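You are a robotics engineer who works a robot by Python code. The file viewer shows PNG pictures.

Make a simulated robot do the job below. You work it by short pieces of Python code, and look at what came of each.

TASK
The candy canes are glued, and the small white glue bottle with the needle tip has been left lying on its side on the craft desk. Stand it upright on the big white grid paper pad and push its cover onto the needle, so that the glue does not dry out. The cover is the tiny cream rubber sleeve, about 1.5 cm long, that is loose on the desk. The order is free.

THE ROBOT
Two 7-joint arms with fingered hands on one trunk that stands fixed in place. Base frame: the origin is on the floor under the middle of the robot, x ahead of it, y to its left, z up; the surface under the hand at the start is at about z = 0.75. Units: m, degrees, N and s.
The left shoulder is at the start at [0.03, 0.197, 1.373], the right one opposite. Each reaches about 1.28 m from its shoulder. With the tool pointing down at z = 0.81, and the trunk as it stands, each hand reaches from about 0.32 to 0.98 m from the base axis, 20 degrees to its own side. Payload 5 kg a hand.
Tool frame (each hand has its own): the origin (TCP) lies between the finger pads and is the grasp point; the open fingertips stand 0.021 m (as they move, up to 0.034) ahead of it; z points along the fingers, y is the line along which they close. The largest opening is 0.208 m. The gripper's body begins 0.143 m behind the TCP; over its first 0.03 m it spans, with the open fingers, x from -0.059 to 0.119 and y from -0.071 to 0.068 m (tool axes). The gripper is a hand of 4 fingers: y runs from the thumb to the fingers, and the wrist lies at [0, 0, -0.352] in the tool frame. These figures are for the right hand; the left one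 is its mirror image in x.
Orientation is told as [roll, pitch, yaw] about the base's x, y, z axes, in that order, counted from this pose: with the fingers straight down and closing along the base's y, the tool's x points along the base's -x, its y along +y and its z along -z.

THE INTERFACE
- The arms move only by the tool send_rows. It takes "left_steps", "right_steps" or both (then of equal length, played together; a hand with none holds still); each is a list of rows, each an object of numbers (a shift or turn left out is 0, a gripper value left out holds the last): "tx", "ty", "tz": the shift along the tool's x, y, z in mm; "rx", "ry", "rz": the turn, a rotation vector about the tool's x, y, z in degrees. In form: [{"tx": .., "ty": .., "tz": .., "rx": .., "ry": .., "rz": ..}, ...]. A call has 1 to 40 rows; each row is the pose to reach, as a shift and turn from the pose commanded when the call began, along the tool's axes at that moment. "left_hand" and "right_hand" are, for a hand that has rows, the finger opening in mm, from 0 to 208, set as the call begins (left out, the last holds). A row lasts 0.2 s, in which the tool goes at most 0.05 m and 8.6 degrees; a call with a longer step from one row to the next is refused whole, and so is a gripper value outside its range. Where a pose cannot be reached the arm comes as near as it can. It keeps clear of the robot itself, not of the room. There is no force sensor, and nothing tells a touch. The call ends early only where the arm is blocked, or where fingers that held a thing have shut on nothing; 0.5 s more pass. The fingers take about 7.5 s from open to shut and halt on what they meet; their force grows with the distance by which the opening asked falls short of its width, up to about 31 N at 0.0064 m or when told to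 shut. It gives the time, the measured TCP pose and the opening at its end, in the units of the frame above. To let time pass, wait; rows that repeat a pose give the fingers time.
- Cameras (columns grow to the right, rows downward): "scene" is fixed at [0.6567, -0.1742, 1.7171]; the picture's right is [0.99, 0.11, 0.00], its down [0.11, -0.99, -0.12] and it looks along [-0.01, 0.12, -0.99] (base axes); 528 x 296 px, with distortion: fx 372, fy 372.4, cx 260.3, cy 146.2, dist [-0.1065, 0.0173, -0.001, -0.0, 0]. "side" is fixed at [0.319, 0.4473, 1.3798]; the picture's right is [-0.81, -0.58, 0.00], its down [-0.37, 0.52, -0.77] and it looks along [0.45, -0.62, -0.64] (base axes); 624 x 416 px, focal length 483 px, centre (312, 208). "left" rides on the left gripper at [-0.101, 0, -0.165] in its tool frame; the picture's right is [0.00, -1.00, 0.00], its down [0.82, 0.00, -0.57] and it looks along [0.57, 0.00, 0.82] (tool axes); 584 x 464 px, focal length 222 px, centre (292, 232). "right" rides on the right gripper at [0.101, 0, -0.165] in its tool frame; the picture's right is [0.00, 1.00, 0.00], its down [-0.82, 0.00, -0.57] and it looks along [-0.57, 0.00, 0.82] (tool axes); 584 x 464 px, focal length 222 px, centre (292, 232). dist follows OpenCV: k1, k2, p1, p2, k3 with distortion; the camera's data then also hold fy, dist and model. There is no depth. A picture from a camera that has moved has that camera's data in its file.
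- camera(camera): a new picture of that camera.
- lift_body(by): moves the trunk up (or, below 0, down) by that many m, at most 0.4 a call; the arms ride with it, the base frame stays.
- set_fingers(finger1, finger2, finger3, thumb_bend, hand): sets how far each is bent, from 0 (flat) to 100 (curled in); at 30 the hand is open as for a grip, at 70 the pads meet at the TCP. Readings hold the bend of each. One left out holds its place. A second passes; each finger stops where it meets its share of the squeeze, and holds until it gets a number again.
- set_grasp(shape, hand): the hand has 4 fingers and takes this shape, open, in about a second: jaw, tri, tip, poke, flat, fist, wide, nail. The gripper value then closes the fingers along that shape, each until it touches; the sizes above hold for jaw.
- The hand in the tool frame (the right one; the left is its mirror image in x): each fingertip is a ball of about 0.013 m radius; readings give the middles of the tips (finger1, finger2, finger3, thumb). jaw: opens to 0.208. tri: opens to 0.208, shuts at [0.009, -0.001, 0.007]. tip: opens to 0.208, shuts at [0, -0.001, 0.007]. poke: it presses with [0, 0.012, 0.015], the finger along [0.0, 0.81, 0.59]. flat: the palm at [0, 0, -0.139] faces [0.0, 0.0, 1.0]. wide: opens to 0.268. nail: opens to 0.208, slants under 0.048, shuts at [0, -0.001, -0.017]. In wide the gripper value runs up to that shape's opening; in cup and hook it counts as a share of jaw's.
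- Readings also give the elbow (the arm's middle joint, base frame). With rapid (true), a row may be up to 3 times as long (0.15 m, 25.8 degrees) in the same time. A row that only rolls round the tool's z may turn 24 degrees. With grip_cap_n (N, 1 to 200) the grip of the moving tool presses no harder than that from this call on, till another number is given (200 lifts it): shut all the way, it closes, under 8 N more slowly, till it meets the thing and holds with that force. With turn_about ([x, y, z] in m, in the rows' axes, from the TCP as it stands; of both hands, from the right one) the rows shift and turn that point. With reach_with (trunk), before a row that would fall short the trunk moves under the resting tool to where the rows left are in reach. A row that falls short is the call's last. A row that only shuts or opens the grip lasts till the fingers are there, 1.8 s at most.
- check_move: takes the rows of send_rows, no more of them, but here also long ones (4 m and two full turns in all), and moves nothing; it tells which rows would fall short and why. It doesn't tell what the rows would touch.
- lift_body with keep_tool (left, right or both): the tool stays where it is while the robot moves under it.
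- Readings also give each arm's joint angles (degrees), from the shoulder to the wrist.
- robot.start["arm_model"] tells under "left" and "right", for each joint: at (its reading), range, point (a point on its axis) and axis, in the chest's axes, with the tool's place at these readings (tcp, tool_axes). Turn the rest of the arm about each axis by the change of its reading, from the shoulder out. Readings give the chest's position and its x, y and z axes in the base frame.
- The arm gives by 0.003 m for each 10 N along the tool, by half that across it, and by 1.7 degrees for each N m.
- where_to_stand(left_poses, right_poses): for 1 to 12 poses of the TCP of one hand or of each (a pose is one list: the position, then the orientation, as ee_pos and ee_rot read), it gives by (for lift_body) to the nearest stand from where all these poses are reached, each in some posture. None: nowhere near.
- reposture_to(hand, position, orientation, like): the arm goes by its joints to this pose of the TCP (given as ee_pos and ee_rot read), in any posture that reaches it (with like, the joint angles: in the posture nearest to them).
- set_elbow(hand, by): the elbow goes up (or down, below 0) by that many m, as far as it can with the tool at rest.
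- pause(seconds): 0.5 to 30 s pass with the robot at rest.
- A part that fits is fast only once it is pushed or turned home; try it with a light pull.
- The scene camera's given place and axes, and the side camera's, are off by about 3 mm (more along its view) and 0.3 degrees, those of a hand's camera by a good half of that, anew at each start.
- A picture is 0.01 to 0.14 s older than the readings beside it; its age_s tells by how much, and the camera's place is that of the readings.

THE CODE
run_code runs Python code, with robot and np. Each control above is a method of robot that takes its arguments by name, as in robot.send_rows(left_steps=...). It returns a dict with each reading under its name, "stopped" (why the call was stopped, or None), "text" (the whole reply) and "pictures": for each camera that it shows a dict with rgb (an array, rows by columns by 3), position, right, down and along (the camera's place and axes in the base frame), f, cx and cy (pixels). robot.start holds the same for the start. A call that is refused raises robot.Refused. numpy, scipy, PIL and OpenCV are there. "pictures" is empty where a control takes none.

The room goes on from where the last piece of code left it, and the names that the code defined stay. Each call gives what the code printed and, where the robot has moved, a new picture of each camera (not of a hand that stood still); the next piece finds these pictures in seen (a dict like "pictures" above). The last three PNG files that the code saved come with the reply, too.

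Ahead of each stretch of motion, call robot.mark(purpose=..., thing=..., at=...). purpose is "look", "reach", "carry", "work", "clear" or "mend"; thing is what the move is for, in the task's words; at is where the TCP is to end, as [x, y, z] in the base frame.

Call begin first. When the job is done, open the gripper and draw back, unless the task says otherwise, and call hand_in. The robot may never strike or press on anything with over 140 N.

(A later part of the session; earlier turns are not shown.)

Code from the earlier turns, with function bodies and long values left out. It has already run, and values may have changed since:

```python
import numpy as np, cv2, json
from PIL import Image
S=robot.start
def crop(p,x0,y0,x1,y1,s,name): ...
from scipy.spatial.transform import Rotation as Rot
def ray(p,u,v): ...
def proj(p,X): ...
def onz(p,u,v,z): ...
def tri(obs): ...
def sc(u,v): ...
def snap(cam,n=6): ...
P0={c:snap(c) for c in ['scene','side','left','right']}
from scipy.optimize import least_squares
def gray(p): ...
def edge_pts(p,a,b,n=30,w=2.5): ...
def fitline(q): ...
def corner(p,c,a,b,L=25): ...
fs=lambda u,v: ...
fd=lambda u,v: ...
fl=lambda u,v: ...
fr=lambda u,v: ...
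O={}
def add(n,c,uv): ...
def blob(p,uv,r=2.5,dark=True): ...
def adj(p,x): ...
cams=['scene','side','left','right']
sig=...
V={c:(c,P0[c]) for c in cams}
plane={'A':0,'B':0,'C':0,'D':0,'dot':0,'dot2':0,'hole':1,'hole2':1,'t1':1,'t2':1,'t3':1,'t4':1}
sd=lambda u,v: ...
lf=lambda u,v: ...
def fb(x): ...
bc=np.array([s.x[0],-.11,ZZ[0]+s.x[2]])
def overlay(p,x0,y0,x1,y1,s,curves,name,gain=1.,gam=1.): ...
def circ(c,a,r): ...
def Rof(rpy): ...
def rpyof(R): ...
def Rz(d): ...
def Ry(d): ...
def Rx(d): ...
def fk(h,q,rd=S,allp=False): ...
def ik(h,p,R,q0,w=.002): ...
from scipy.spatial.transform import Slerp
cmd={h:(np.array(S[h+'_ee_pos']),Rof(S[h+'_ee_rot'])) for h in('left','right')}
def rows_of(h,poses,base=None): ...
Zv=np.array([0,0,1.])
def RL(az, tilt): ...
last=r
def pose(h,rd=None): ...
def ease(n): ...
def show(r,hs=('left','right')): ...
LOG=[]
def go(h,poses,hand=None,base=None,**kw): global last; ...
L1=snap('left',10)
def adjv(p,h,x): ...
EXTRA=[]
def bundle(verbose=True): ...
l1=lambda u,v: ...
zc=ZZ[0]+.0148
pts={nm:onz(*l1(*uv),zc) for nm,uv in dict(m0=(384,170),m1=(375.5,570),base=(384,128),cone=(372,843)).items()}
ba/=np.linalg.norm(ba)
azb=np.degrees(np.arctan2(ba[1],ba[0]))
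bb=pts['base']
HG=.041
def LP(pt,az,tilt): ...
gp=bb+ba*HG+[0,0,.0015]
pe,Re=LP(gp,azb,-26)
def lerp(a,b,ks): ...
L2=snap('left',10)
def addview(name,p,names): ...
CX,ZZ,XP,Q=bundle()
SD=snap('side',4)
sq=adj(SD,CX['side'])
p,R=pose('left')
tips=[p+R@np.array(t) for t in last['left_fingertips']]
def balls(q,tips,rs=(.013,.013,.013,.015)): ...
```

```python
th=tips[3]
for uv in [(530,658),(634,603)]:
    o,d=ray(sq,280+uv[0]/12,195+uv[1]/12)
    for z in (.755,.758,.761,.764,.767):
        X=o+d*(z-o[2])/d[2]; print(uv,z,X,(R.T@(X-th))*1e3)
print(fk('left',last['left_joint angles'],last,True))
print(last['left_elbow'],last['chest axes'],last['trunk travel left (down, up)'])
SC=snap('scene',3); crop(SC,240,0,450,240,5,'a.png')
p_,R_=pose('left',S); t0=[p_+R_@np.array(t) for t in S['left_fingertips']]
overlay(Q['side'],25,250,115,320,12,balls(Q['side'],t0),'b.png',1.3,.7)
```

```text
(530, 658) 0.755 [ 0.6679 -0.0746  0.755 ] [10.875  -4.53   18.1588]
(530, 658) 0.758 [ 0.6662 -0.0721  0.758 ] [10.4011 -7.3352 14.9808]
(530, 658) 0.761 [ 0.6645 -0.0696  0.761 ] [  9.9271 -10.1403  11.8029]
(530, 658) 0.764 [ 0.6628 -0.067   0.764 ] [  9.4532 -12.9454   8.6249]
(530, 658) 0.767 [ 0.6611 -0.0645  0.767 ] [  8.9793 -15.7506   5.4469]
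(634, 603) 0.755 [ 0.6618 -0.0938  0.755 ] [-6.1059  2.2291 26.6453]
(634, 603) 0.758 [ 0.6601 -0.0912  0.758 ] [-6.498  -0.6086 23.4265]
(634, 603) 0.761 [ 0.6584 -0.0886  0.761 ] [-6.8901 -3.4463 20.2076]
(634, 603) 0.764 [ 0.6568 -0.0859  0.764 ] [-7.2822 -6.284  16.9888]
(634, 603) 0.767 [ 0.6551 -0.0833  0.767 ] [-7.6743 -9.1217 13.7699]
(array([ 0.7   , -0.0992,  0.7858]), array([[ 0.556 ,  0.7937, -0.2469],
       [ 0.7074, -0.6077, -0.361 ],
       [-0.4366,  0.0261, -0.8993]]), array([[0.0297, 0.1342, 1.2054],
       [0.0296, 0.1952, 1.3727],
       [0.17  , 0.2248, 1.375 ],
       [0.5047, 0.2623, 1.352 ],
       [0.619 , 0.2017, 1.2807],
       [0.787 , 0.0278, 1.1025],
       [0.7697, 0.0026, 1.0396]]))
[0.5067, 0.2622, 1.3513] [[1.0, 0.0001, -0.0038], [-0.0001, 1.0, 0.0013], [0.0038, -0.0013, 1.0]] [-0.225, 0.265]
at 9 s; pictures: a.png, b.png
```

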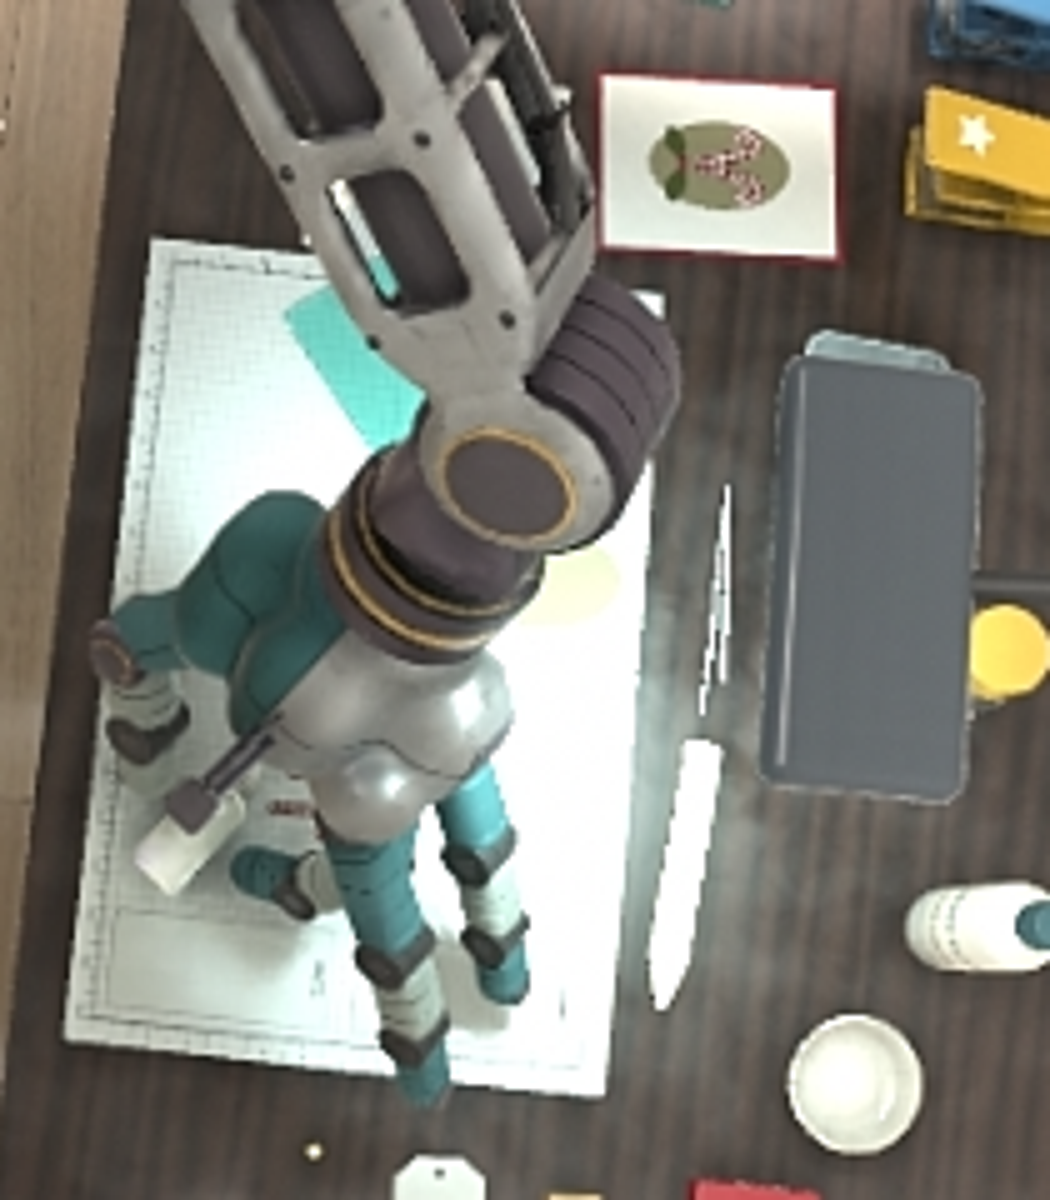

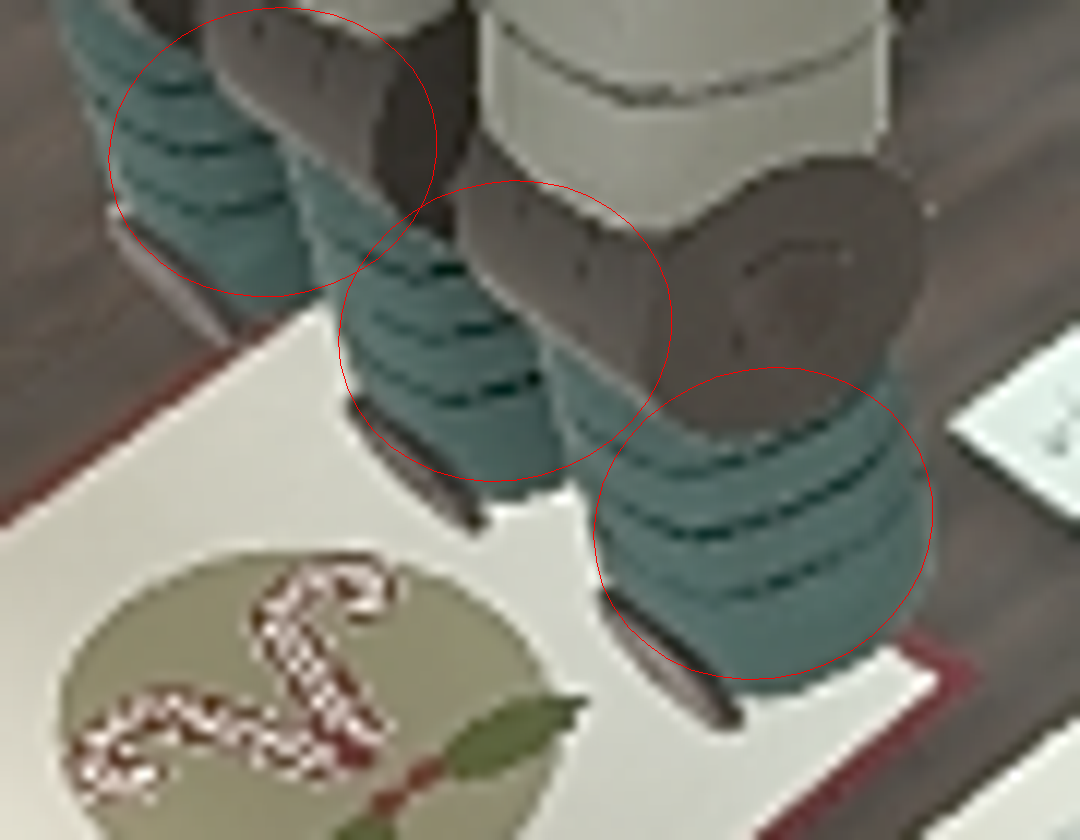

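```python
pm,Rm=pose('left'); tgt=(cmd['left'][0]+np.array([0,-.0003,.0045]),Rof([1.3,-26,-128.2]))
robot.mark(purpose='reach',thing='glue bottle',at=tgt[0].tolist())
r=go('left',[tgt])
r=go('left',[tgt]*2,hand=0,grip_cap_n=8)
```

```text
cmd [ 0.7026 -0.0987  0.7815] [   1.3  -26.  -128.2]
t 10.0 stopped None
left ee_pos [0.7027, -0.0995, 0.7816]
left ee_rot [0.8, -25.9, -127.7]
left grip_width 0.048
left bend [0.0, 61.0, 0.0, 61.0]
left fingertips [[-0.0369, 0.1646, -0.02], [0.0004, 0.0357, 0.0085], [0.0366, 0.164, -0.0204], [-0.0004, -0.039, 0.0062]]
left joint angles [10.7, 85.2, 28.9, 64.8, -36.1, 53.4, -11.5]
chest [0.0062, -0.0025, 1.3715]
cmd [ 0.7026 -0.0987  0.7815] [   1.3  -26.  -128.2]
t 11.9 stopped None
left ee_pos [0.7025, -0.0994, 0.7818]
left ee_rot [1.0, -26.0, -127.9]
left grip_width 0.0256
left bend [14.0, 65.0, 14.0, 65.0]
left fingertips [[-0.0372, 0.1434, -0.0038], [0.0002, 0.026, 0.0091], [0.0365, 0.1427, -0.0039], [-0.0005, -0.0287, 0.0066]]
left joint angles [10.7, 85.1, 28.9, 65.1, -36.2, 53.2, -11.5]
chest [0.006, -0.0024, 1.3716]
at 12 s; pictures: scene, left, side
```

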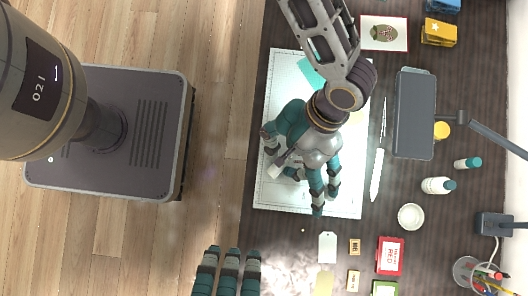

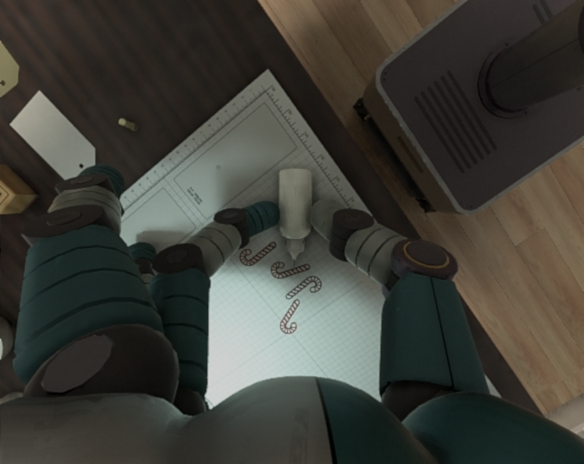

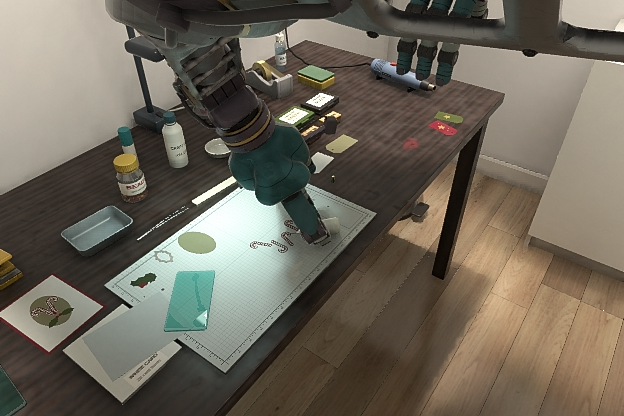

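```python
L3=snap('left',6); L3['tcp']=last['left_ee_pos']
pm,Rm=pose('left'); Rm=Rof([.95,-26,-127.9])
# bottle in the tool frame
Bb=Rm.T@(bb-pm); Ba=Rm.T@ba; print(Bb,Ba)
Roff=RL(azb,-26).T@Rm
cmd['left']=(pm,Rm)
def LT(az,tilt): return RL(az,tilt)@Roff
AZ=-5
Rf=LT(AZ,64); spot=np.array([.688,-.118,.7548]); pf=spot-Rf@Bb; print(pf,rpyof(Rf),Rf@Ba)
print([pf+Rf@np.array(t) for t in last['left_fingertips']])
pl=pm+[-.001,-.001,.014]; Rl=LT(azb,-24)
def turnpath():
    out=[]
    for k in ease(26):
        p=pl+(pf+[0,0,.012]-pl)*k+np.array([0,0,.022])*np.sin(np.pi*k**.75)
        out.append((p,LT(azb+(AZ-azb)*k,-24+88*k)))
    return out
print(robot.check_move(left_steps=rows_of('left',[(pl,Rl)]+turnpath()+[(pf,Rf)]))['text'])
robot.mark(purpose='carry',thing='glue bottle',at=pf.tolist())
r=go('left',lerp(cmd['left'],(pl,Rl),ease(4)))
L4=snap('left',6)
Image.fromarray(np.hstack([overlay(p,255,155,335,275,7,[],None,1.5) for p in(L3,L4)])).save('a.png')
```

```text
[-0.0333 -0.001   0.0302] [ 0.8988  0.013  -0.4382]
[ 0.6755 -0.1172  0.798 ] [  1.7054  63.998  175.6789] [0. 0. 1.]
[array([ 0.6412, -0.2582,  0.7681]), array([ 0.681 , -0.1439,  0.7945]), array([ 0.6734, -0.2599,  0.8344]), array([ 0.6841, -0.0892,  0.7943])]
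every row is in reach
left fingertips at the last pose, as now bent (base frame): [[0.641, -0.256, 0.768], [0.681, -0.143, 0.794], [0.673, -0.258, 0.834], [0.684, -0.088, 0.794]]
cmd [ 0.7015 -0.1004  0.7958] [   0.9627  -24.     -127.9053]
t 13.3 stopped None
left ee_pos [0.7012, -0.099, 0.7955]
left ee_rot [1.4, -23.7, -128.3]
left grip_width 0.0263
left bend [16.0, 65.0, 16.0, 65.0]
left fingertips [[-0.036, 0.1398, -0.002], [-0.0007, 0.0262, 0.0077], [0.037, 0.14, -0.0017], [-0.0005, -0.0287, 0.0066]]
left joint angles [9.5, 82.5, 27.7, 68.7, -37.2, 51.0, -8.9]
chest [0.0062, -0.0024, 1.3716]
at 13 s; pictures: scene, left, side, a.png
```

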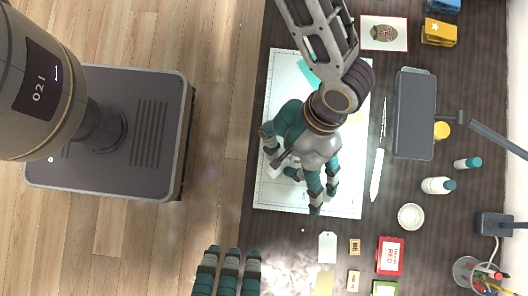

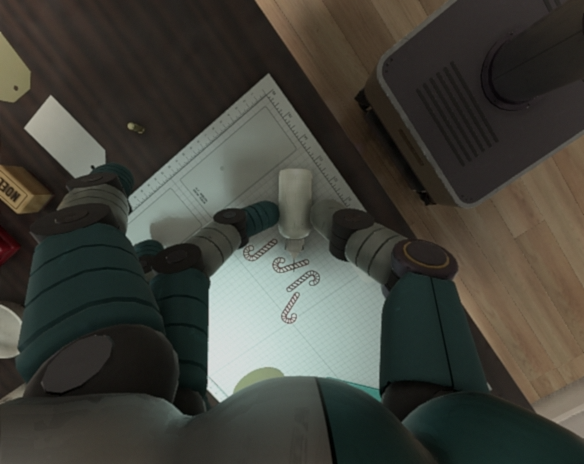

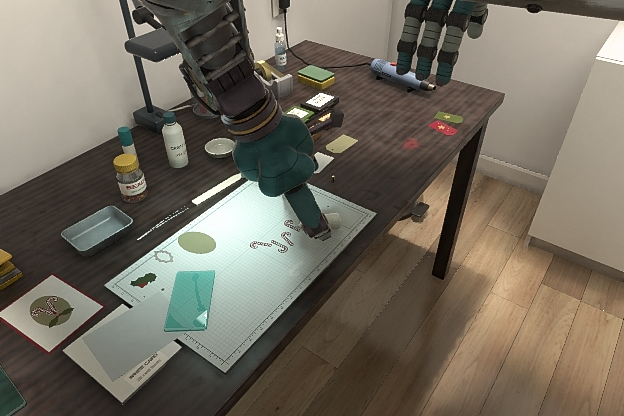

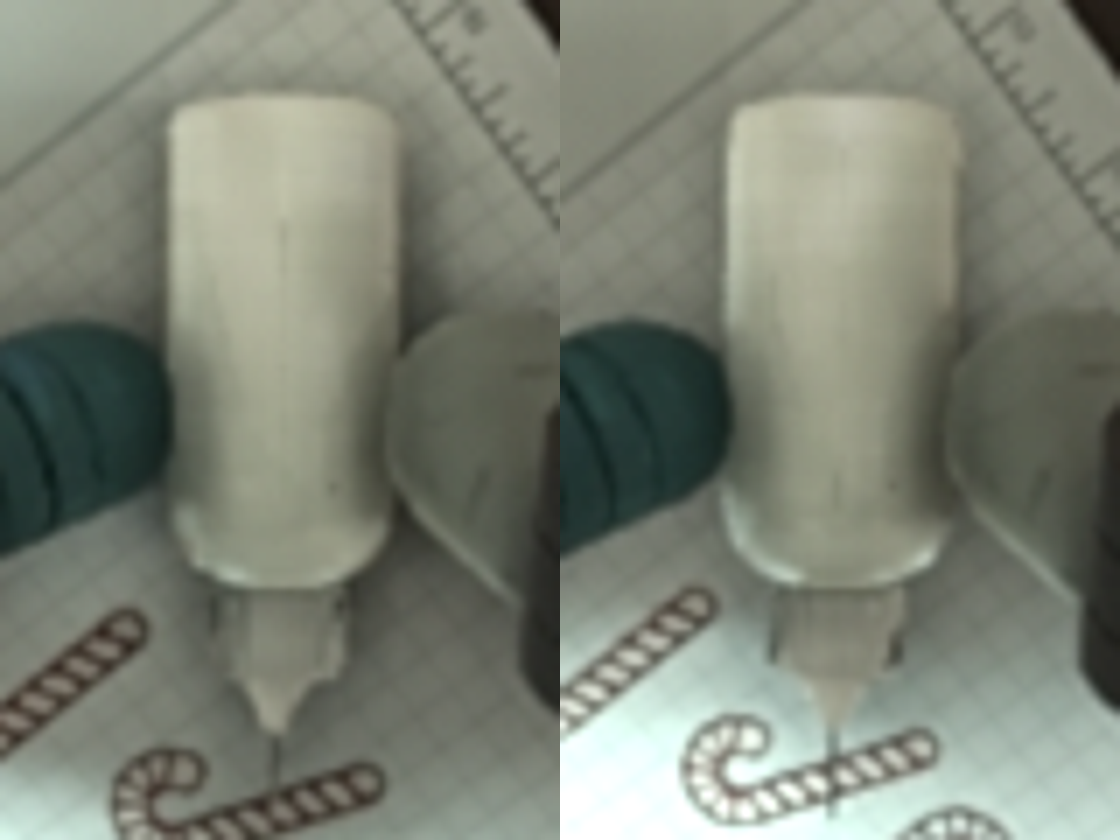

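```python
AZ=-8
Rf=LT(AZ,64); spot=np.array([.686,-.124,.7548]); pf=spot-Rf@Bb
path=turnpath(); c=robot.check_move(left_steps=rows_of('left',path+[(pf,Rf)]))['text']; print(c)
if c.startswith('every'):
    robot.mark(purpose='carry',thing='glue bottle',at=pf.tolist())
    r=go('left',path); print(r['left_elbow'])
```

```text
every row is in reach
left fingertips at the last pose, as now bent (base frame): [[0.634, -0.256, 0.767], [0.677, -0.148, 0.794], [0.666, -0.261, 0.833], [0.684, -0.094, 0.794]]
cmd [ 0.6735 -0.1225  0.81  ] [  1.7054  63.998  172.6789]
t 19.0 stopped None
left ee_pos [0.6743, -0.1206, 0.8084]
left ee_rot [1.9, 64.2, 172.7]
left grip_width 0.0251
left bend [19.0, 65.0, 19.0, 65.0]
left fingertips [[-0.0378, 0.1355, 0.0007], [0.0003, 0.0254, 0.0092], [0.0372, 0.1348, 0.0013], [0.0006, -0.0277, 0.0062]]
left joint angles [-39.5, 93.6, -15.4, 112.3, -152.8, 76.3, 97.5]
chest [0.0059, -0.0024, 1.3708]
[0.4034, -0.1023, 1.4036]
at 19 s; pictures: scene, left, side
```

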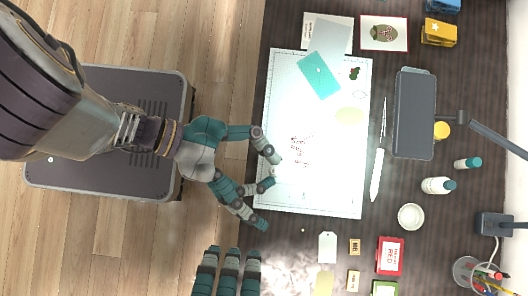

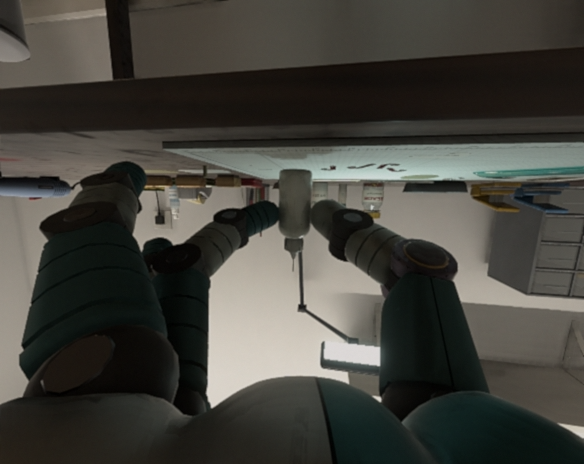

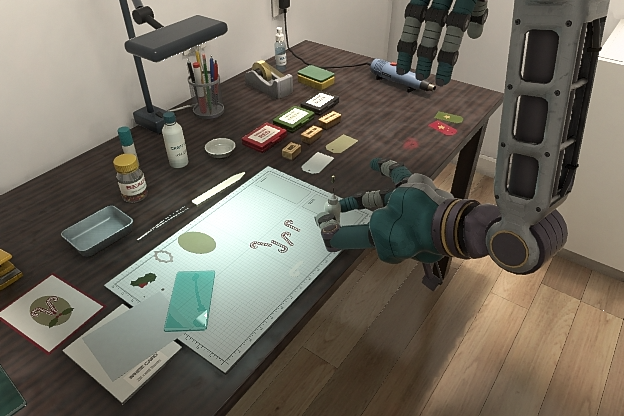

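```python
L5=snap('left',12); L5['tcp']=last['left_ee_pos']; SD=snap('side',4); sq=adj(SD,CX['side']); lq=adj(L5,CX['left'])
p,R=pose('left'); b0=p+R@Bb; a0=R@Ba; print(b0,a0,lq['position'])
tips=[p+R@np.array(t) for t in last['left_fingertips']]; print(tips)
def bottle(b0,a0): return [circ(b0+a0*t,a0,r) for t,r in [(0,.0147),(.056,.0147),(.074,.0085)]]+[[b0+a0*.083],[b0+a0*.095]]
padl=[[XP['B'],XP['A'],XP['D']],[XP['A']*[1,1,0]+[0,0,ZZ[1]],XP['D']*[1,1,0]+[0,0,ZZ[1]]]]
im=overlay(lq,250,125,340,285,6,bottle(b0,a0)+padl,None,1.5); Image.fromarray(im[::-1,::-1]).save('a.png')
im=overlay(lq,90,120,240,210,7,padl+balls(lq,tips),None,1.5,.8); Image.fromarray(im[::-1,::-1]).save('b.png')
Image.fromarray(np.hstack([overlay(sq,312,165,356,245,12,c,None,1.2) for c in([],bottle(b0,a0))])).save('c.png')
```

```text
[ 0.6869 -0.1222  0.7653] [-0.0033  0.0019  1.    ] [ 0.4838 -0.0945  0.7894]
[array([ 0.6374, -0.2524,  0.776 ]), array([ 0.6786, -0.1471,  0.805 ]), array([ 0.6704, -0.256 ,  0.8433]), array([ 0.6844, -0.0942,  0.8058])]
at 19 s; pictures: a.png, b.png, c.png
```

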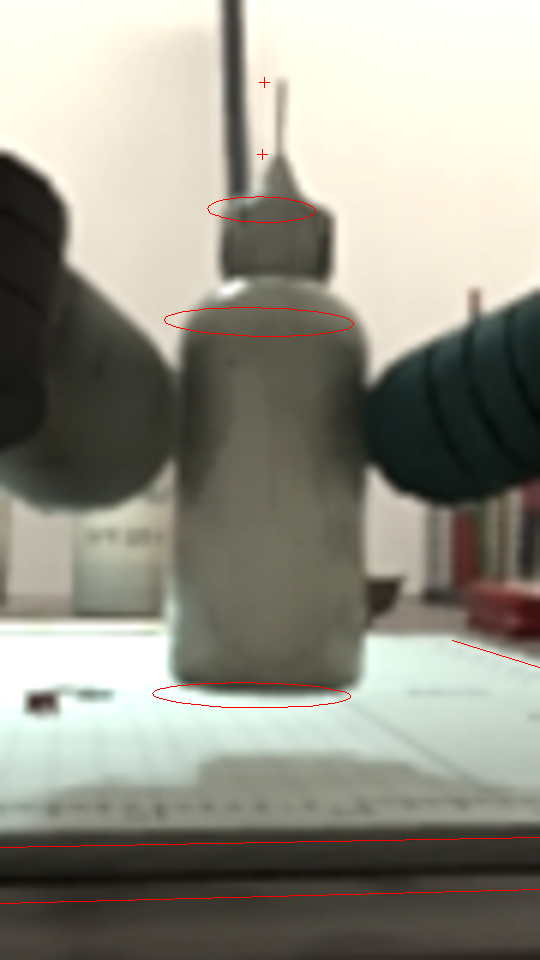

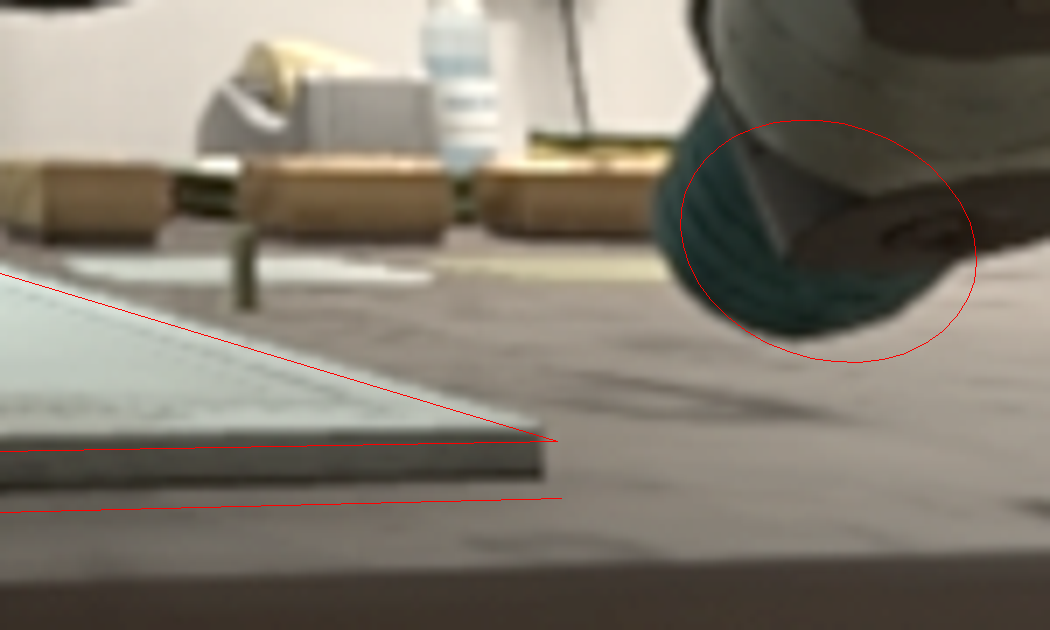

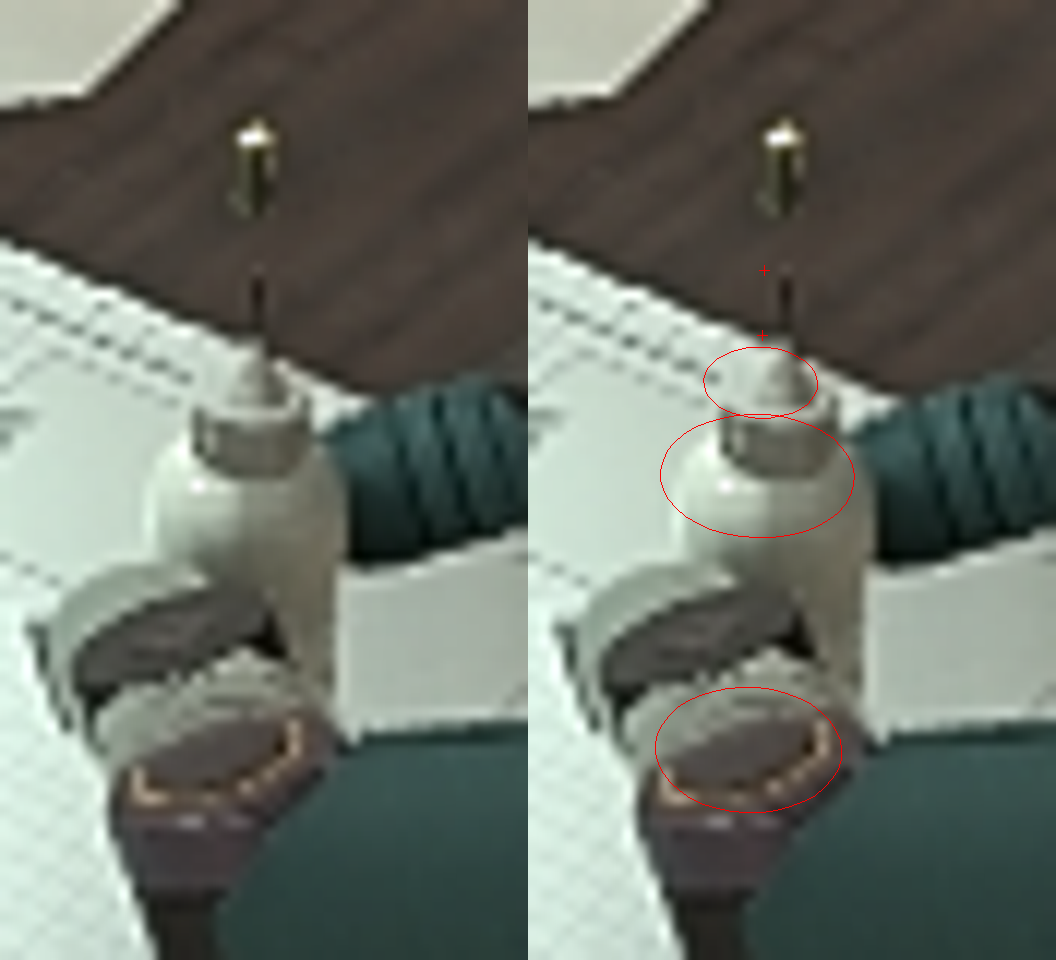

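```python
def camtool(p,rd,h):
    t,R=pose(h,rd); return R.T@(p['position']-t),R.T@np.array([p['right'],p['down'],p['along']]).T
print(camtool(S['pictures']['left'],S,'left')); print(camtool(S['pictures']['right'],S,'right')); print(camtool(L5,last,'left'));print(L5['read'])
for k,v in last['pictures'].items():
    if k=='left': print(camtool(v,last,'left'))
print(seen['left']['position'],L5['position'])
```

```text
(array([-0.1   , -0.0004, -0.1642]), array([[-0.0052,  0.8222,  0.5692],
       [-1.    , -0.0059, -0.0007],
       [ 0.0028, -0.5692,  0.8222]]))
(array([ 0.1036,  0.0009, -0.1637]), array([[-0.0041, -0.8193, -0.5733],
       [ 1.    , -0.0043, -0.0012],
       [-0.0016, -0.5733,  0.8193]]))
(array([-0.1   ,  0.0025, -0.1651]), array([[-0.0045,  0.8193,  0.5733],
       [-1.0001, -0.0039, -0.0022],
       [ 0.0004, -0.5733,  0.8193]]))
{'stopped': None, 'taken': ''}
[ 0.4841 -0.0932  0.7902] [ 0.4841 -0.0932  0.7902]
at 19 s; pictures: none, as the robot has not moved
```

```python
s35,c35=np.sin(np.radians(35)),np.cos(np.radians(35))
MNT={'left':(np.array([-.101,0,-.165]),np.array([[0,-1,0],[c35,0,-s35],[s35,0,c35]]).T),'right':(np.array([.101,0,-.165]),np.array([[0,1,0],[-c35,0,-s35],[-s35,0,c35]]).T)}
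def toolfrom(p,h):
    Rc=np.array([p['right'],p['down'],p['along']]).T; u,_,vt=np.linalg.svd(Rc); R=u@vt@MNT[h][1].T
    return p['position']-R@MNT[h][0],R
for nm,p,lg in [('P0',P0['left'],None),('L1',L1,0),('L2',L2,1),('L3',L3,3),('L4',L4,4),('L5',L5,5)]:
    t,R=toolfrom(p,'left'); rd=S if lg is None else LOG[lg][2]
    print(nm,t,rpyof(R),'| read',rd['left_ee_pos'],rd['left_ee_rot'],'| cmd',None if lg is None else (LOG[lg][1][0],rpyof(LOG[lg][1][1])), R.T@(rd['left_ee_pos']-t)*1e3)
V['L5']=('left',L5); V['L4']=('left',L4); L4['tcp']=toolfrom(L4,'left')[0]
addview('L4',L4,['A'])
add('A','L5',(240-543/7,210-427/7))
CX,ZZ,XP,Q=bundle()
```

```text
P0 [0.7263 0.2032 1.0051] [ 0.0625 -0.1039  0.2984] | read [0.7264, 0.2036, 1.0064] [-0.1, 0.2, 0.0] | cmd None [-0.1049  0.4454 -1.2821]
L1 [ 0.7023 -0.0968  0.8356] [   0.2154  -20.2157 -127.3302] | read [0.7033, -0.0958, 0.836] [0.2, -20.1, -127.6] | cmd (array([ 0.7043, -0.0967,  0.8344]), array([   0. ,  -20. , -127.8])) [ 1.2059  0.1682 -0.9078]
L2 [ 0.7024 -0.099   0.7826] [   1.2902  -26.0888 -127.8684] | read [0.7022, -0.0993, 0.7817] [1.4, -26.1, -128.0] | cmd (array([ 0.7026, -0.0984,  0.777 ]), array([   2.3   ,  -26.    , -128.2311])) [ 0.1234 -0.0076  0.9782]
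L3 [ 0.702  -0.1002  0.7825] [   0.9173  -26.1276 -127.6645] | read [0.7025, -0.0994, 0.7818] [1.0, -26.0, -127.9] | cmd (array([ 0.7026, -0.0987,  0.7815]), array([   1.3,  -26. , -128.2])) [ 1.1795 -0.1278  0.2012]
L4 [ 0.7012 -0.1006  0.7956] [   1.3528  -23.882  -128.0435] | read [0.7012, -0.099, 0.7955] [1.4, -23.7, -128.3] | cmd (array([ 0.7015, -0.1004,  0.7958]), array([   0.9627,  -24.    , -127.9053])) [ 1.1429 -0.9733 -0.4429]
L5 [ 0.6743 -0.1227  0.8093] [  2.4527  64.1722 173.2895] | read [0.6743, -0.1206, 0.8084] [1.9, 64.2, 172.7] | cmd (array([ 0.6735, -0.1225,  0.81  ]), array([  1.7054,  63.998 , 172.6789])) [-0.9269 -2.0777  0.0427]
A [268.3451  74.3612] [268.7187  72.9235]
{'scene': array([-0.0773,  0.3377, -6.6588, -0.0578,  0.0052,  0.2247]), 'side': array([ 1.1578,  1.6501, -0.2152,  0.0085, -0.0992,  0.0283]), 'left': array([-1.3945, -0.0872, -1.3978,  0.0644, -0.2245, -0.0311]), 'right': array([ 0.8814,  1.7343,  1.4898, -0.0701,  0.0141,  0.074 ])} {'left': array([-0.0296,  0.002 , -0.0971,  0.0462,  0.0065, -0.0904]), 'right': array([ 0.0938,  0.0514,  0.0211,  0.0199, -0.0103, -0.0538]), 'L1': array([-0.3376,  0.0309,  0.1707, -0.0817,  0.0489, -0.0307]), 'L2': array([-0.018 , -0.3038,  0.1012, -0.0443,  0.0303,  0.0298]), 'L5': array([-0.0555, -0.0624, -0.0283, -0.001 ,  0.0048, -0.0085]), 'L4': array([ 0.3981,  0.2822, -0.179 ,  0.0797, -0.0594,  0.0621])} [0.7562 0.7505] 15.42433259655568
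A [ 0.6411 -0.2204  0.7562] {'scene': (-0.0, 0.02), 'side': (-0.05, -0.01), 'left': (-0.01, -0.04), 'right': (0.09, -0.01), 'L1': (0.07, -0.09), 'L2': (-0.04, -0.04), 'L4': (-0.02, 0.09), 'L5': (-0.01, -0.0)}
B [ 0.9234 -0.2209  0.7562] {'scene': (0.02, -0.04), 'side': (-0.03, -0.11), 'right': (-0.01, -0.13)}
C [0.9229 0.2131 0.7562] {'scene': (-0.07, -0.03), 'side': (-0.03, -0.07)}
D [0.6411 0.2131 0.7562] {'scene': (0.04, -0.05), 'side': (-0.02, 0.11), 'left': (0.19, -0.03)}
dot [ 0.7329 -0.1816  0.7562] {'scene': (-0.03, -0.04), 'side': (-0.08, -0.05), 'left': (-0.03, 0.13), 'right': (-0.09, 0.1)}
dot2 [0.8341 0.1609 0.7562] {'scene': (0.06, 0.04), 'side': (0.14, 0.04), 'left': (-0.09, -0.05)}
hole [ 0.8426 -0.268   0.7505] {'scene': (-0.03, 0.08), 'side': (0.23, -0.13), 'right': (0.05, 0.05), 'L1': (0.01, 0.12), 'L2': (0.01, -0.01)}
hole2 [ 0.8476 -0.3682  0.7505] {'side': (-0.19, 0.33), 'right': (-0.08, -0.01), 'L1': (-0.01, -0.05)}
t1 [ 0.8246 -0.3418  0.7505] {'scene': (0.16, -0.13), 'side': (0.36, -0.46), 'right': (0.24, 0.03)}
t2 [ 0.8712 -0.3395  0.7505] {'scene': (-0.12, 0.25), 'side': (-0.57, 0.05), 'right': (-0.04, -0.4)}
t3 [ 0.8187 -0.4392  0.7505] {'side': (0.3, -0.03), 'right': (0.16, 0.28)}
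t4 [ 0.8648 -0.4429  0.7505] {'side': (0.01, 0.33), 'right': (-0.12, 0.14)}
at 19 s; pictures: none, as the robot has not moved
```

```python
lq=Q['L5']; sq=adj(SD,CX['side'])
l5=lambda u,v:(lq,340-u/6,285-v/6); s5=lambda u,v:(sq,312+u/12,165+v/12)
nb=tri([l5(279,150),s5(256,338)]); print('needle base',nb); print('tip',tri([l5(282,77),s5(259,270)]))
def onplane(p,u,v,X,n=None):
    o,d=ray(p,u,v)
    if n is None: n=np.array(p['along'])*[1,1,0]
    return o+d*((X-o)@n)/(d@n)
X=nb[0]; n=np.array(lq['along'])*[1,1,0]; n/=np.linalg.norm(n)
for nm,uv in dict(tip=(282,77),nb=(279,150),capl=(221,240),capr=(333,240),l1=(178,360),r1=(368,360),l0=(171,650),r0=(363,650)).items(): print(nm,onplane(*l5(*uv),X))
print('base front',onplane(*l5(266,690),X-n*.013))
for nm,uv in dict(tip=(259,285),nb=(256,338),capm=(251,425),sh=(245,510)).items():
    o,d=ray(*s5(*uv)); m=np.cross(d,Zv); m/=np.linalg.norm(m); print(nm,(o-X)@m)
for uv in [(345,510),(338,620),(335,700)]:
    o,d=ray(*s5(*uv)); m=np.cross(d,Zv); m/=np.linalg.norm(m); print(uv,(o-X)@m)
cv_=lambda u,v:(lq,240-u/7,210-v/7)
print('cover',tri([cv_(246,309),(Q['side'],270+566/9,160+202/9),(Q['left'],410+957/6,90+160/6),(Q['right'],330+209/8,140+561/8),(Q['L1'],135+540/24,112+425/24)]))
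print('covertop',tri([cv_(244,228),(Q['scene'],250+422/8,120+881/8),(Q['side'],270+569/9,160+148/9),(Q['right'],330+217/8,140+581/8),(Q['L1'],135+335/24,112+352/24)]))
ims=[overlay(Q[v],int(u)-14,int(w)-14,int(u)+14,int(w)+14,12,[],None,1.8) for v in('L1','L2','L4','L5') for u,w in [proj(Q[v],[.7745,-.262,.758])]]
Image.fromarray(np.hstack(ims)).save('a.png')
```

```text
needle base (array([ 0.6841, -0.1241,  0.8493]), [array([ 0.26, -0.21]), array([ 0.12, -0.13])])
tip (array([ 0.6843, -0.1245,  0.8615]), [array([ 0.16, -0.12]), array([ 0.07, -0.08])])
tip [ 0.684  -0.1246  0.8616]
nb [ 0.6841 -0.1243  0.8495]
capl [ 0.6854 -0.1156  0.8348]
capr [ 0.6827 -0.1329  0.8351]
l1 [ 0.6864 -0.1096  0.8158]
r1 [ 0.6818 -0.1385  0.8163]
l0 [ 0.6863 -0.1099  0.7722]
r0 [ 0.6819 -0.1382  0.7728]
base front [ 0.6713 -0.1221  0.7682]
tip -2.726582161626898e-05
nb -0.0002039833836751014
capm -0.0005111577693102056
sh -0.0009880530731851008
(345, 510) 0.014180829301922472
(338, 620) 0.013908448741815177
(335, 700) 0.014030321873331284
cover (array([ 0.7746, -0.2618,  0.7507]), [array([ 1.05, -0.12]), array([ 0.12, -0.25]), array([ 0.61, -0.05]), array([-0.21, -0.44]), array([0.07, 0.15])])
covertop (array([ 0.7743, -0.2625,  0.7659]), [array([ 0.68, -0.3 ]), array([-0.12,  0.22]), array([ 0.26, -0.03]), array([0.13, 0.25]), array([ 0.02, -0.23])])
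at 19 s; pictures: a.png
```

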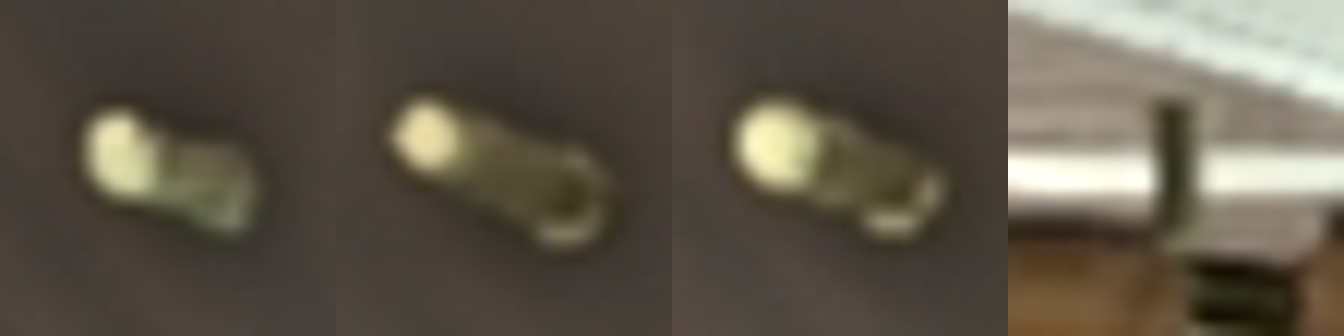

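```python
tgt=(cmd['left'][0]+[0,0,-.0122],cmd['left'][1])
robot.mark(purpose='carry',thing='glue bottle',at=tgt[0].tolist())
r=go('left',lerp(cmd['left'],tgt,ease(6)))
L6=snap('left',12); L6['tcp']=toolfrom(L6,'left')[0]; print(L6['tcp']); lq6=adj(L6,CX['left'])
Image.fromarray(np.hstack([overlay(p,250,125,340,285,6,[],None,1.5)[::-1,::-1] for p in(L5,L6)])).save('a.png')
im=overlay(lq6,90,120,240,210,7,[],None,1.5,.8); Image.fromarray(im[::-1,::-1]).save('b.png')
```

```text
cmd [ 0.6735 -0.1225  0.7978] [  1.7054  63.998  172.6789]
t 20.7 stopped None
left ee_pos [0.6739, -0.1222, 0.7976]
left ee_rot [1.9, 64.5, 172.7]
left grip_width 0.0261
left bend [16.0, 65.0, 16.0, 65.0]
left fingertips [[-0.0376, 0.1387, -0.0017], [-0.0001, 0.0259, 0.0084], [0.0376, 0.1389, -0.0013], [0.0006, -0.0277, 0.0062]]
left joint angles [-39.1, 95.0, -15.3, 110.9, -152.7, 76.4, 97.4]
chest [0.0058, -0.0024, 1.3708]
[ 0.673  -0.1223  0.7967]
at 21 s; pictures: scene, left, side, a.png, b.png
```

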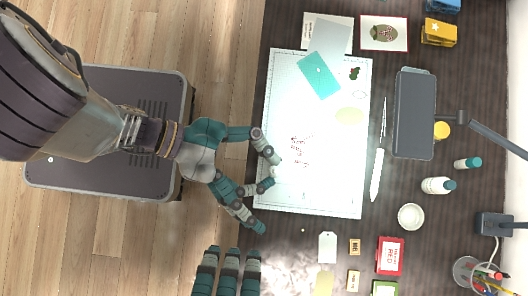

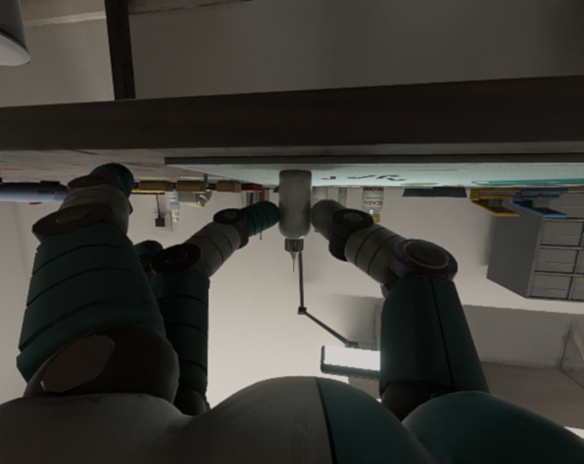

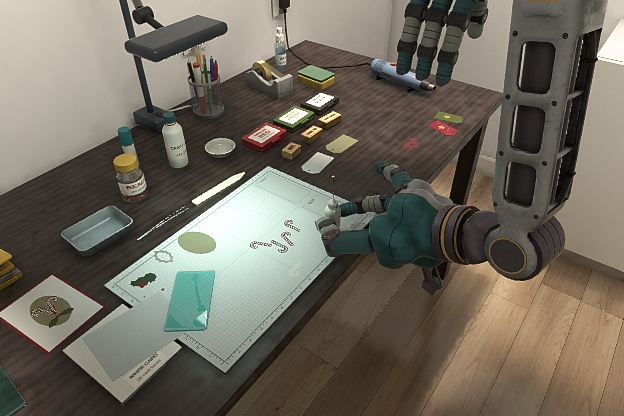

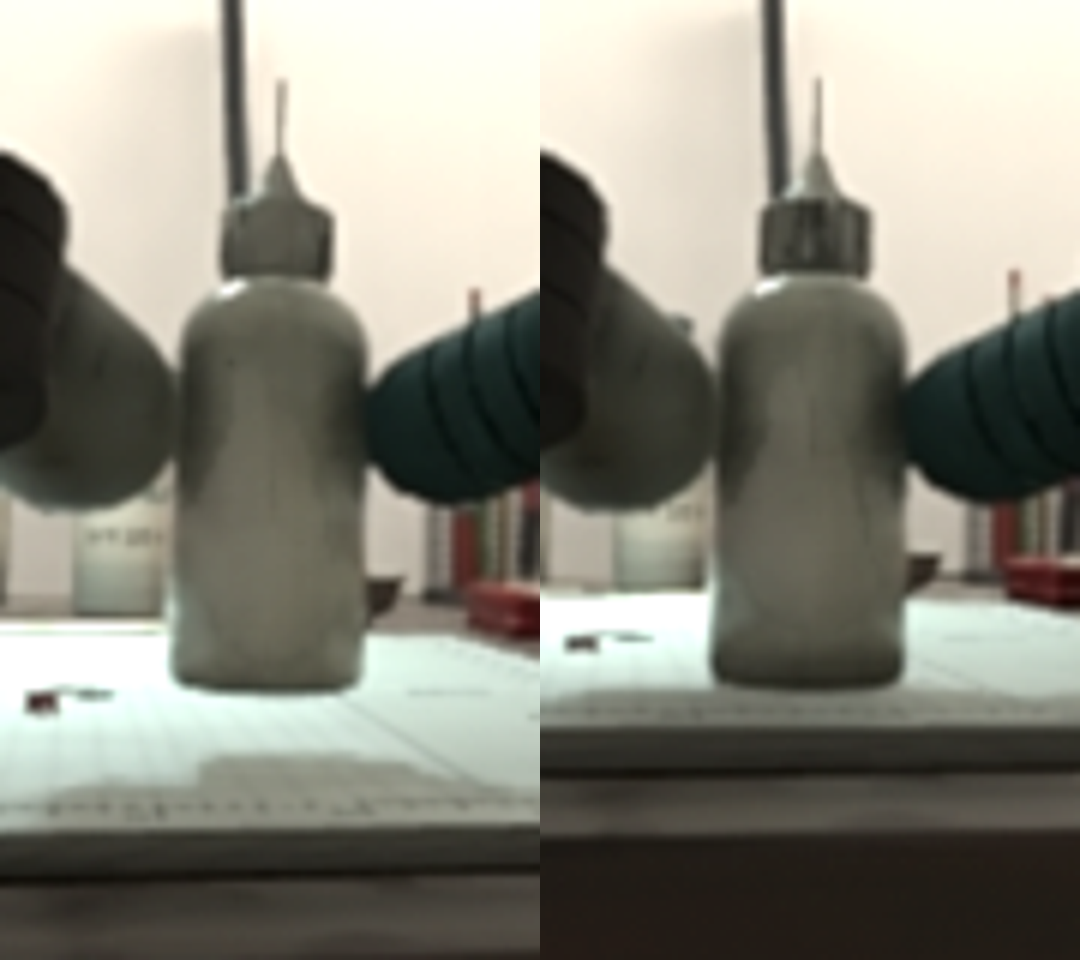

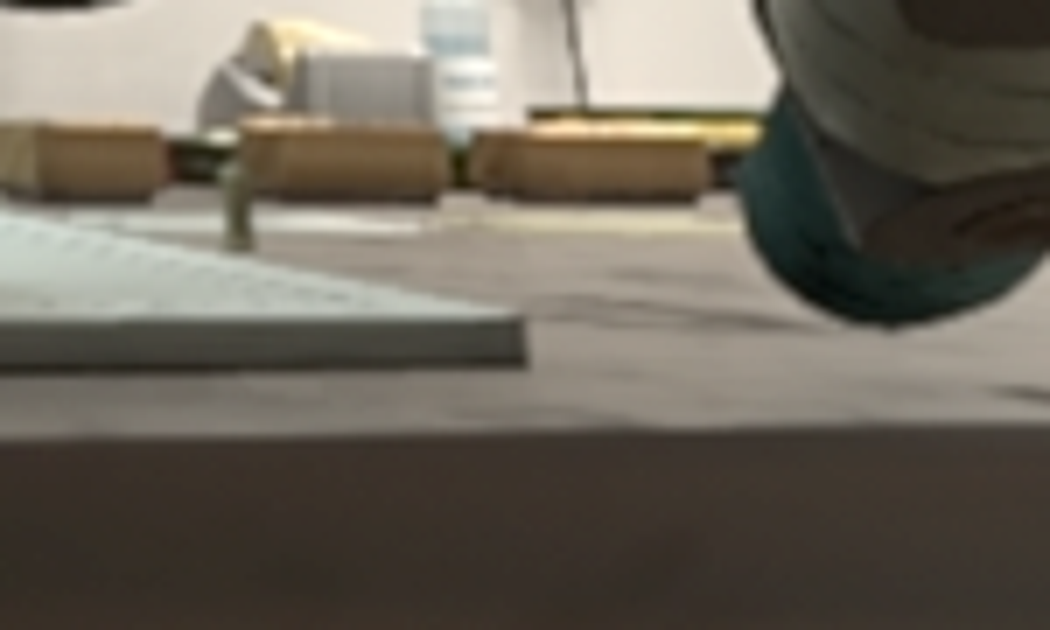

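```python
cov=np.array([.7744,-.2622,.7505])
RS=snap('right',4); t_,R_=toolfrom(RS,'right'); print(t_,rpyof(R_),toolfrom(P0['right'],'right')[0],[l[2]['right_ee_pos'] for l in LOG],[l[2]['right_ee_rot'] for l in LOG])
p1=cov+[0,0,.05]
robot.mark(purpose='reach',thing='cover',at=p1.tolist())
r=robot.set_grasp(shape='nail',hand='right'); last=r; show(r,('right',))
cmd['right']=((np.array(r['right_ee_pos'])+t_)/2,Rof([0,.15,0]))
p0=cmd['right'][0]
path=[]
for k in ease(30):
    p=p0+(p1-p0)*np.array([1-(1-k)**1.8,1-(1-k)**1.3,k**1.4]); path.append((p,Rof([0,0,-30*k])))
c=robot.check_move(right_steps=rows_of('right',path))['text']; print(c)
if c.startswith('every'): r=go('right',path,hand=18)
```

```text
[ 0.6198 -0.4112  1.0371] [ 0.1457  0.2772 -0.2347] [ 0.6199 -0.411   1.0372] [[0.6224, -0.4118, 1.0385], [0.622, -0.4119, 1.0387], [0.6228, -0.412, 1.0383], [0.6225, -0.4119, 1.0385], [0.6226, -0.4118, 1.0384], [0.6225, -0.412, 1.0384], [0.6225, -0.4119, 1.0384]] [[0.1, 0.2, 0.0], [0.1, 0.2, 0.0], [0.1, 0.2, 0.0], [0.1, 0.2, 0.0], [0.1, 0.2, 0.0], [0.1, 0.2, 0.0], [0.1, 0.2, 0.0]]
t 21.6 stopped None
right ee_pos [0.6225, -0.4119, 1.0385]
right ee_rot [0.2, 0.1, 0.0]
right grip_width 0.2079
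right bend [1.0, 30.0, 1.0, 24.0]
right fingertips [[0.0367, 0.1618, -0.0183], [0.0005, 0.116, 0.0087], [-0.0371, 0.1623, -0.018], [-0.0002, -0.12, 0.0056]]
right joint angles [23.0, 31.3, 6.4, 105.6, -34.5, 42.1, -82.1]
chest [0.0058, -0.0024, 1.3708]
every row is in reach
right fingertips at the last pose, as now bent (base frame): [[0.823, -0.103, 0.821], [0.833, -0.161, 0.794], [0.888, -0.14, 0.821], [0.715, -0.365, 0.797]]
cmd [ 0.7744 -0.2622  0.8005] [  0.   0. -30.]
t 28.9 stopped None
right ee_pos [0.7754, -0.2629, 0.8026]
right ee_rot [0.2, -0.2, -30.0]
right grip_width 0.018
right bend [0.0, 72.0, 0.0, 57.0]
right fingertips [[0.0364, 0.1645, -0.0201], [-0.0007, 0.0212, -0.0161], [-0.0371, 0.164, -0.0193], [-0.0005, -0.0257, -0.0187]]
right joint angles [8.4, 66.2, -2.8, 77.6, -30.0, 36.1, -45.2]
chest [0.0064, -0.002, 1.3696]
at 29 s; pictures: scene, right, side
```

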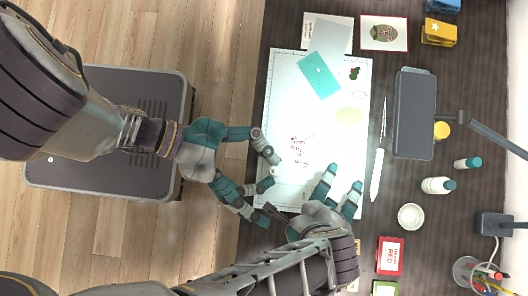

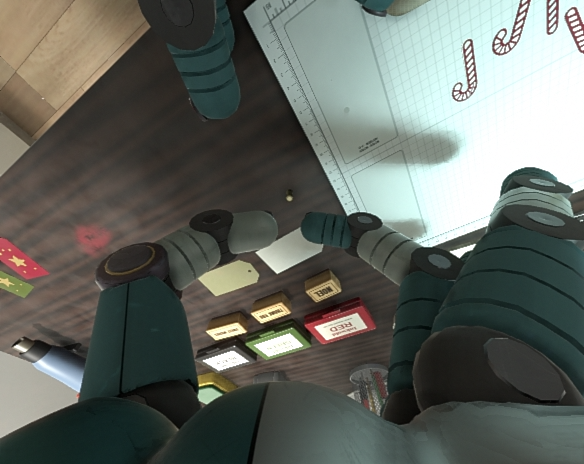

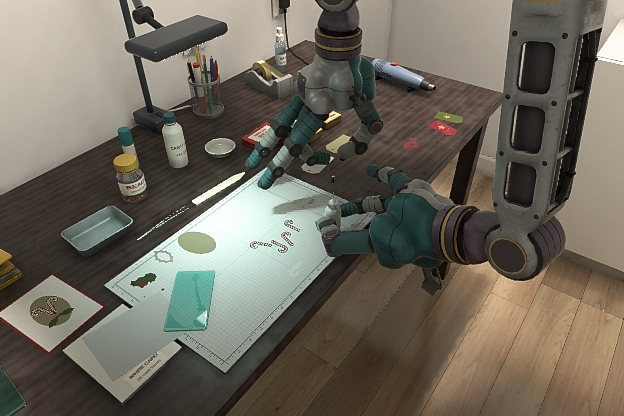

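```python
def hs(h,n): 
    p=snap(h,n); p['tcp']=toolfrom(p,h)[0]; return p
R1=hs('right',24); L7=hs('left',12); SD=snap('side',4); sq=adj(SD,CX['side'])
print(R1['tcp'],rpyof(toolfrom(R1,'right')[1]),L7['tcp'])
V['R1']=('right',R1)
rq=adj(R1,CX['right']); lq=adj(L7,CX['left'])
p,R=pose('right'); tips=[p+R@np.array(t) for t in last['right_fingertips']]
overlay(rq,200,170,390,290,6,balls(rq,tips)+[[cov],[cov+[0,0,.0155]]],'a.png',1.3,.8)
im=overlay(lq,150,160,270,270,9,balls(lq,tips),None,1.5,.8); Image.fromarray(im[::-1,::-1]).save('b.png')
overlay(sq,285,115,390,195,11,[],'c.png',1.4,.7)
```

```text
[ 0.774  -0.2605  0.8018] [  0.1738  -0.0588 -30.2397] [ 0.6725 -0.1222  0.7965]
at 29 s; pictures: a.png, b.png, c.png
```

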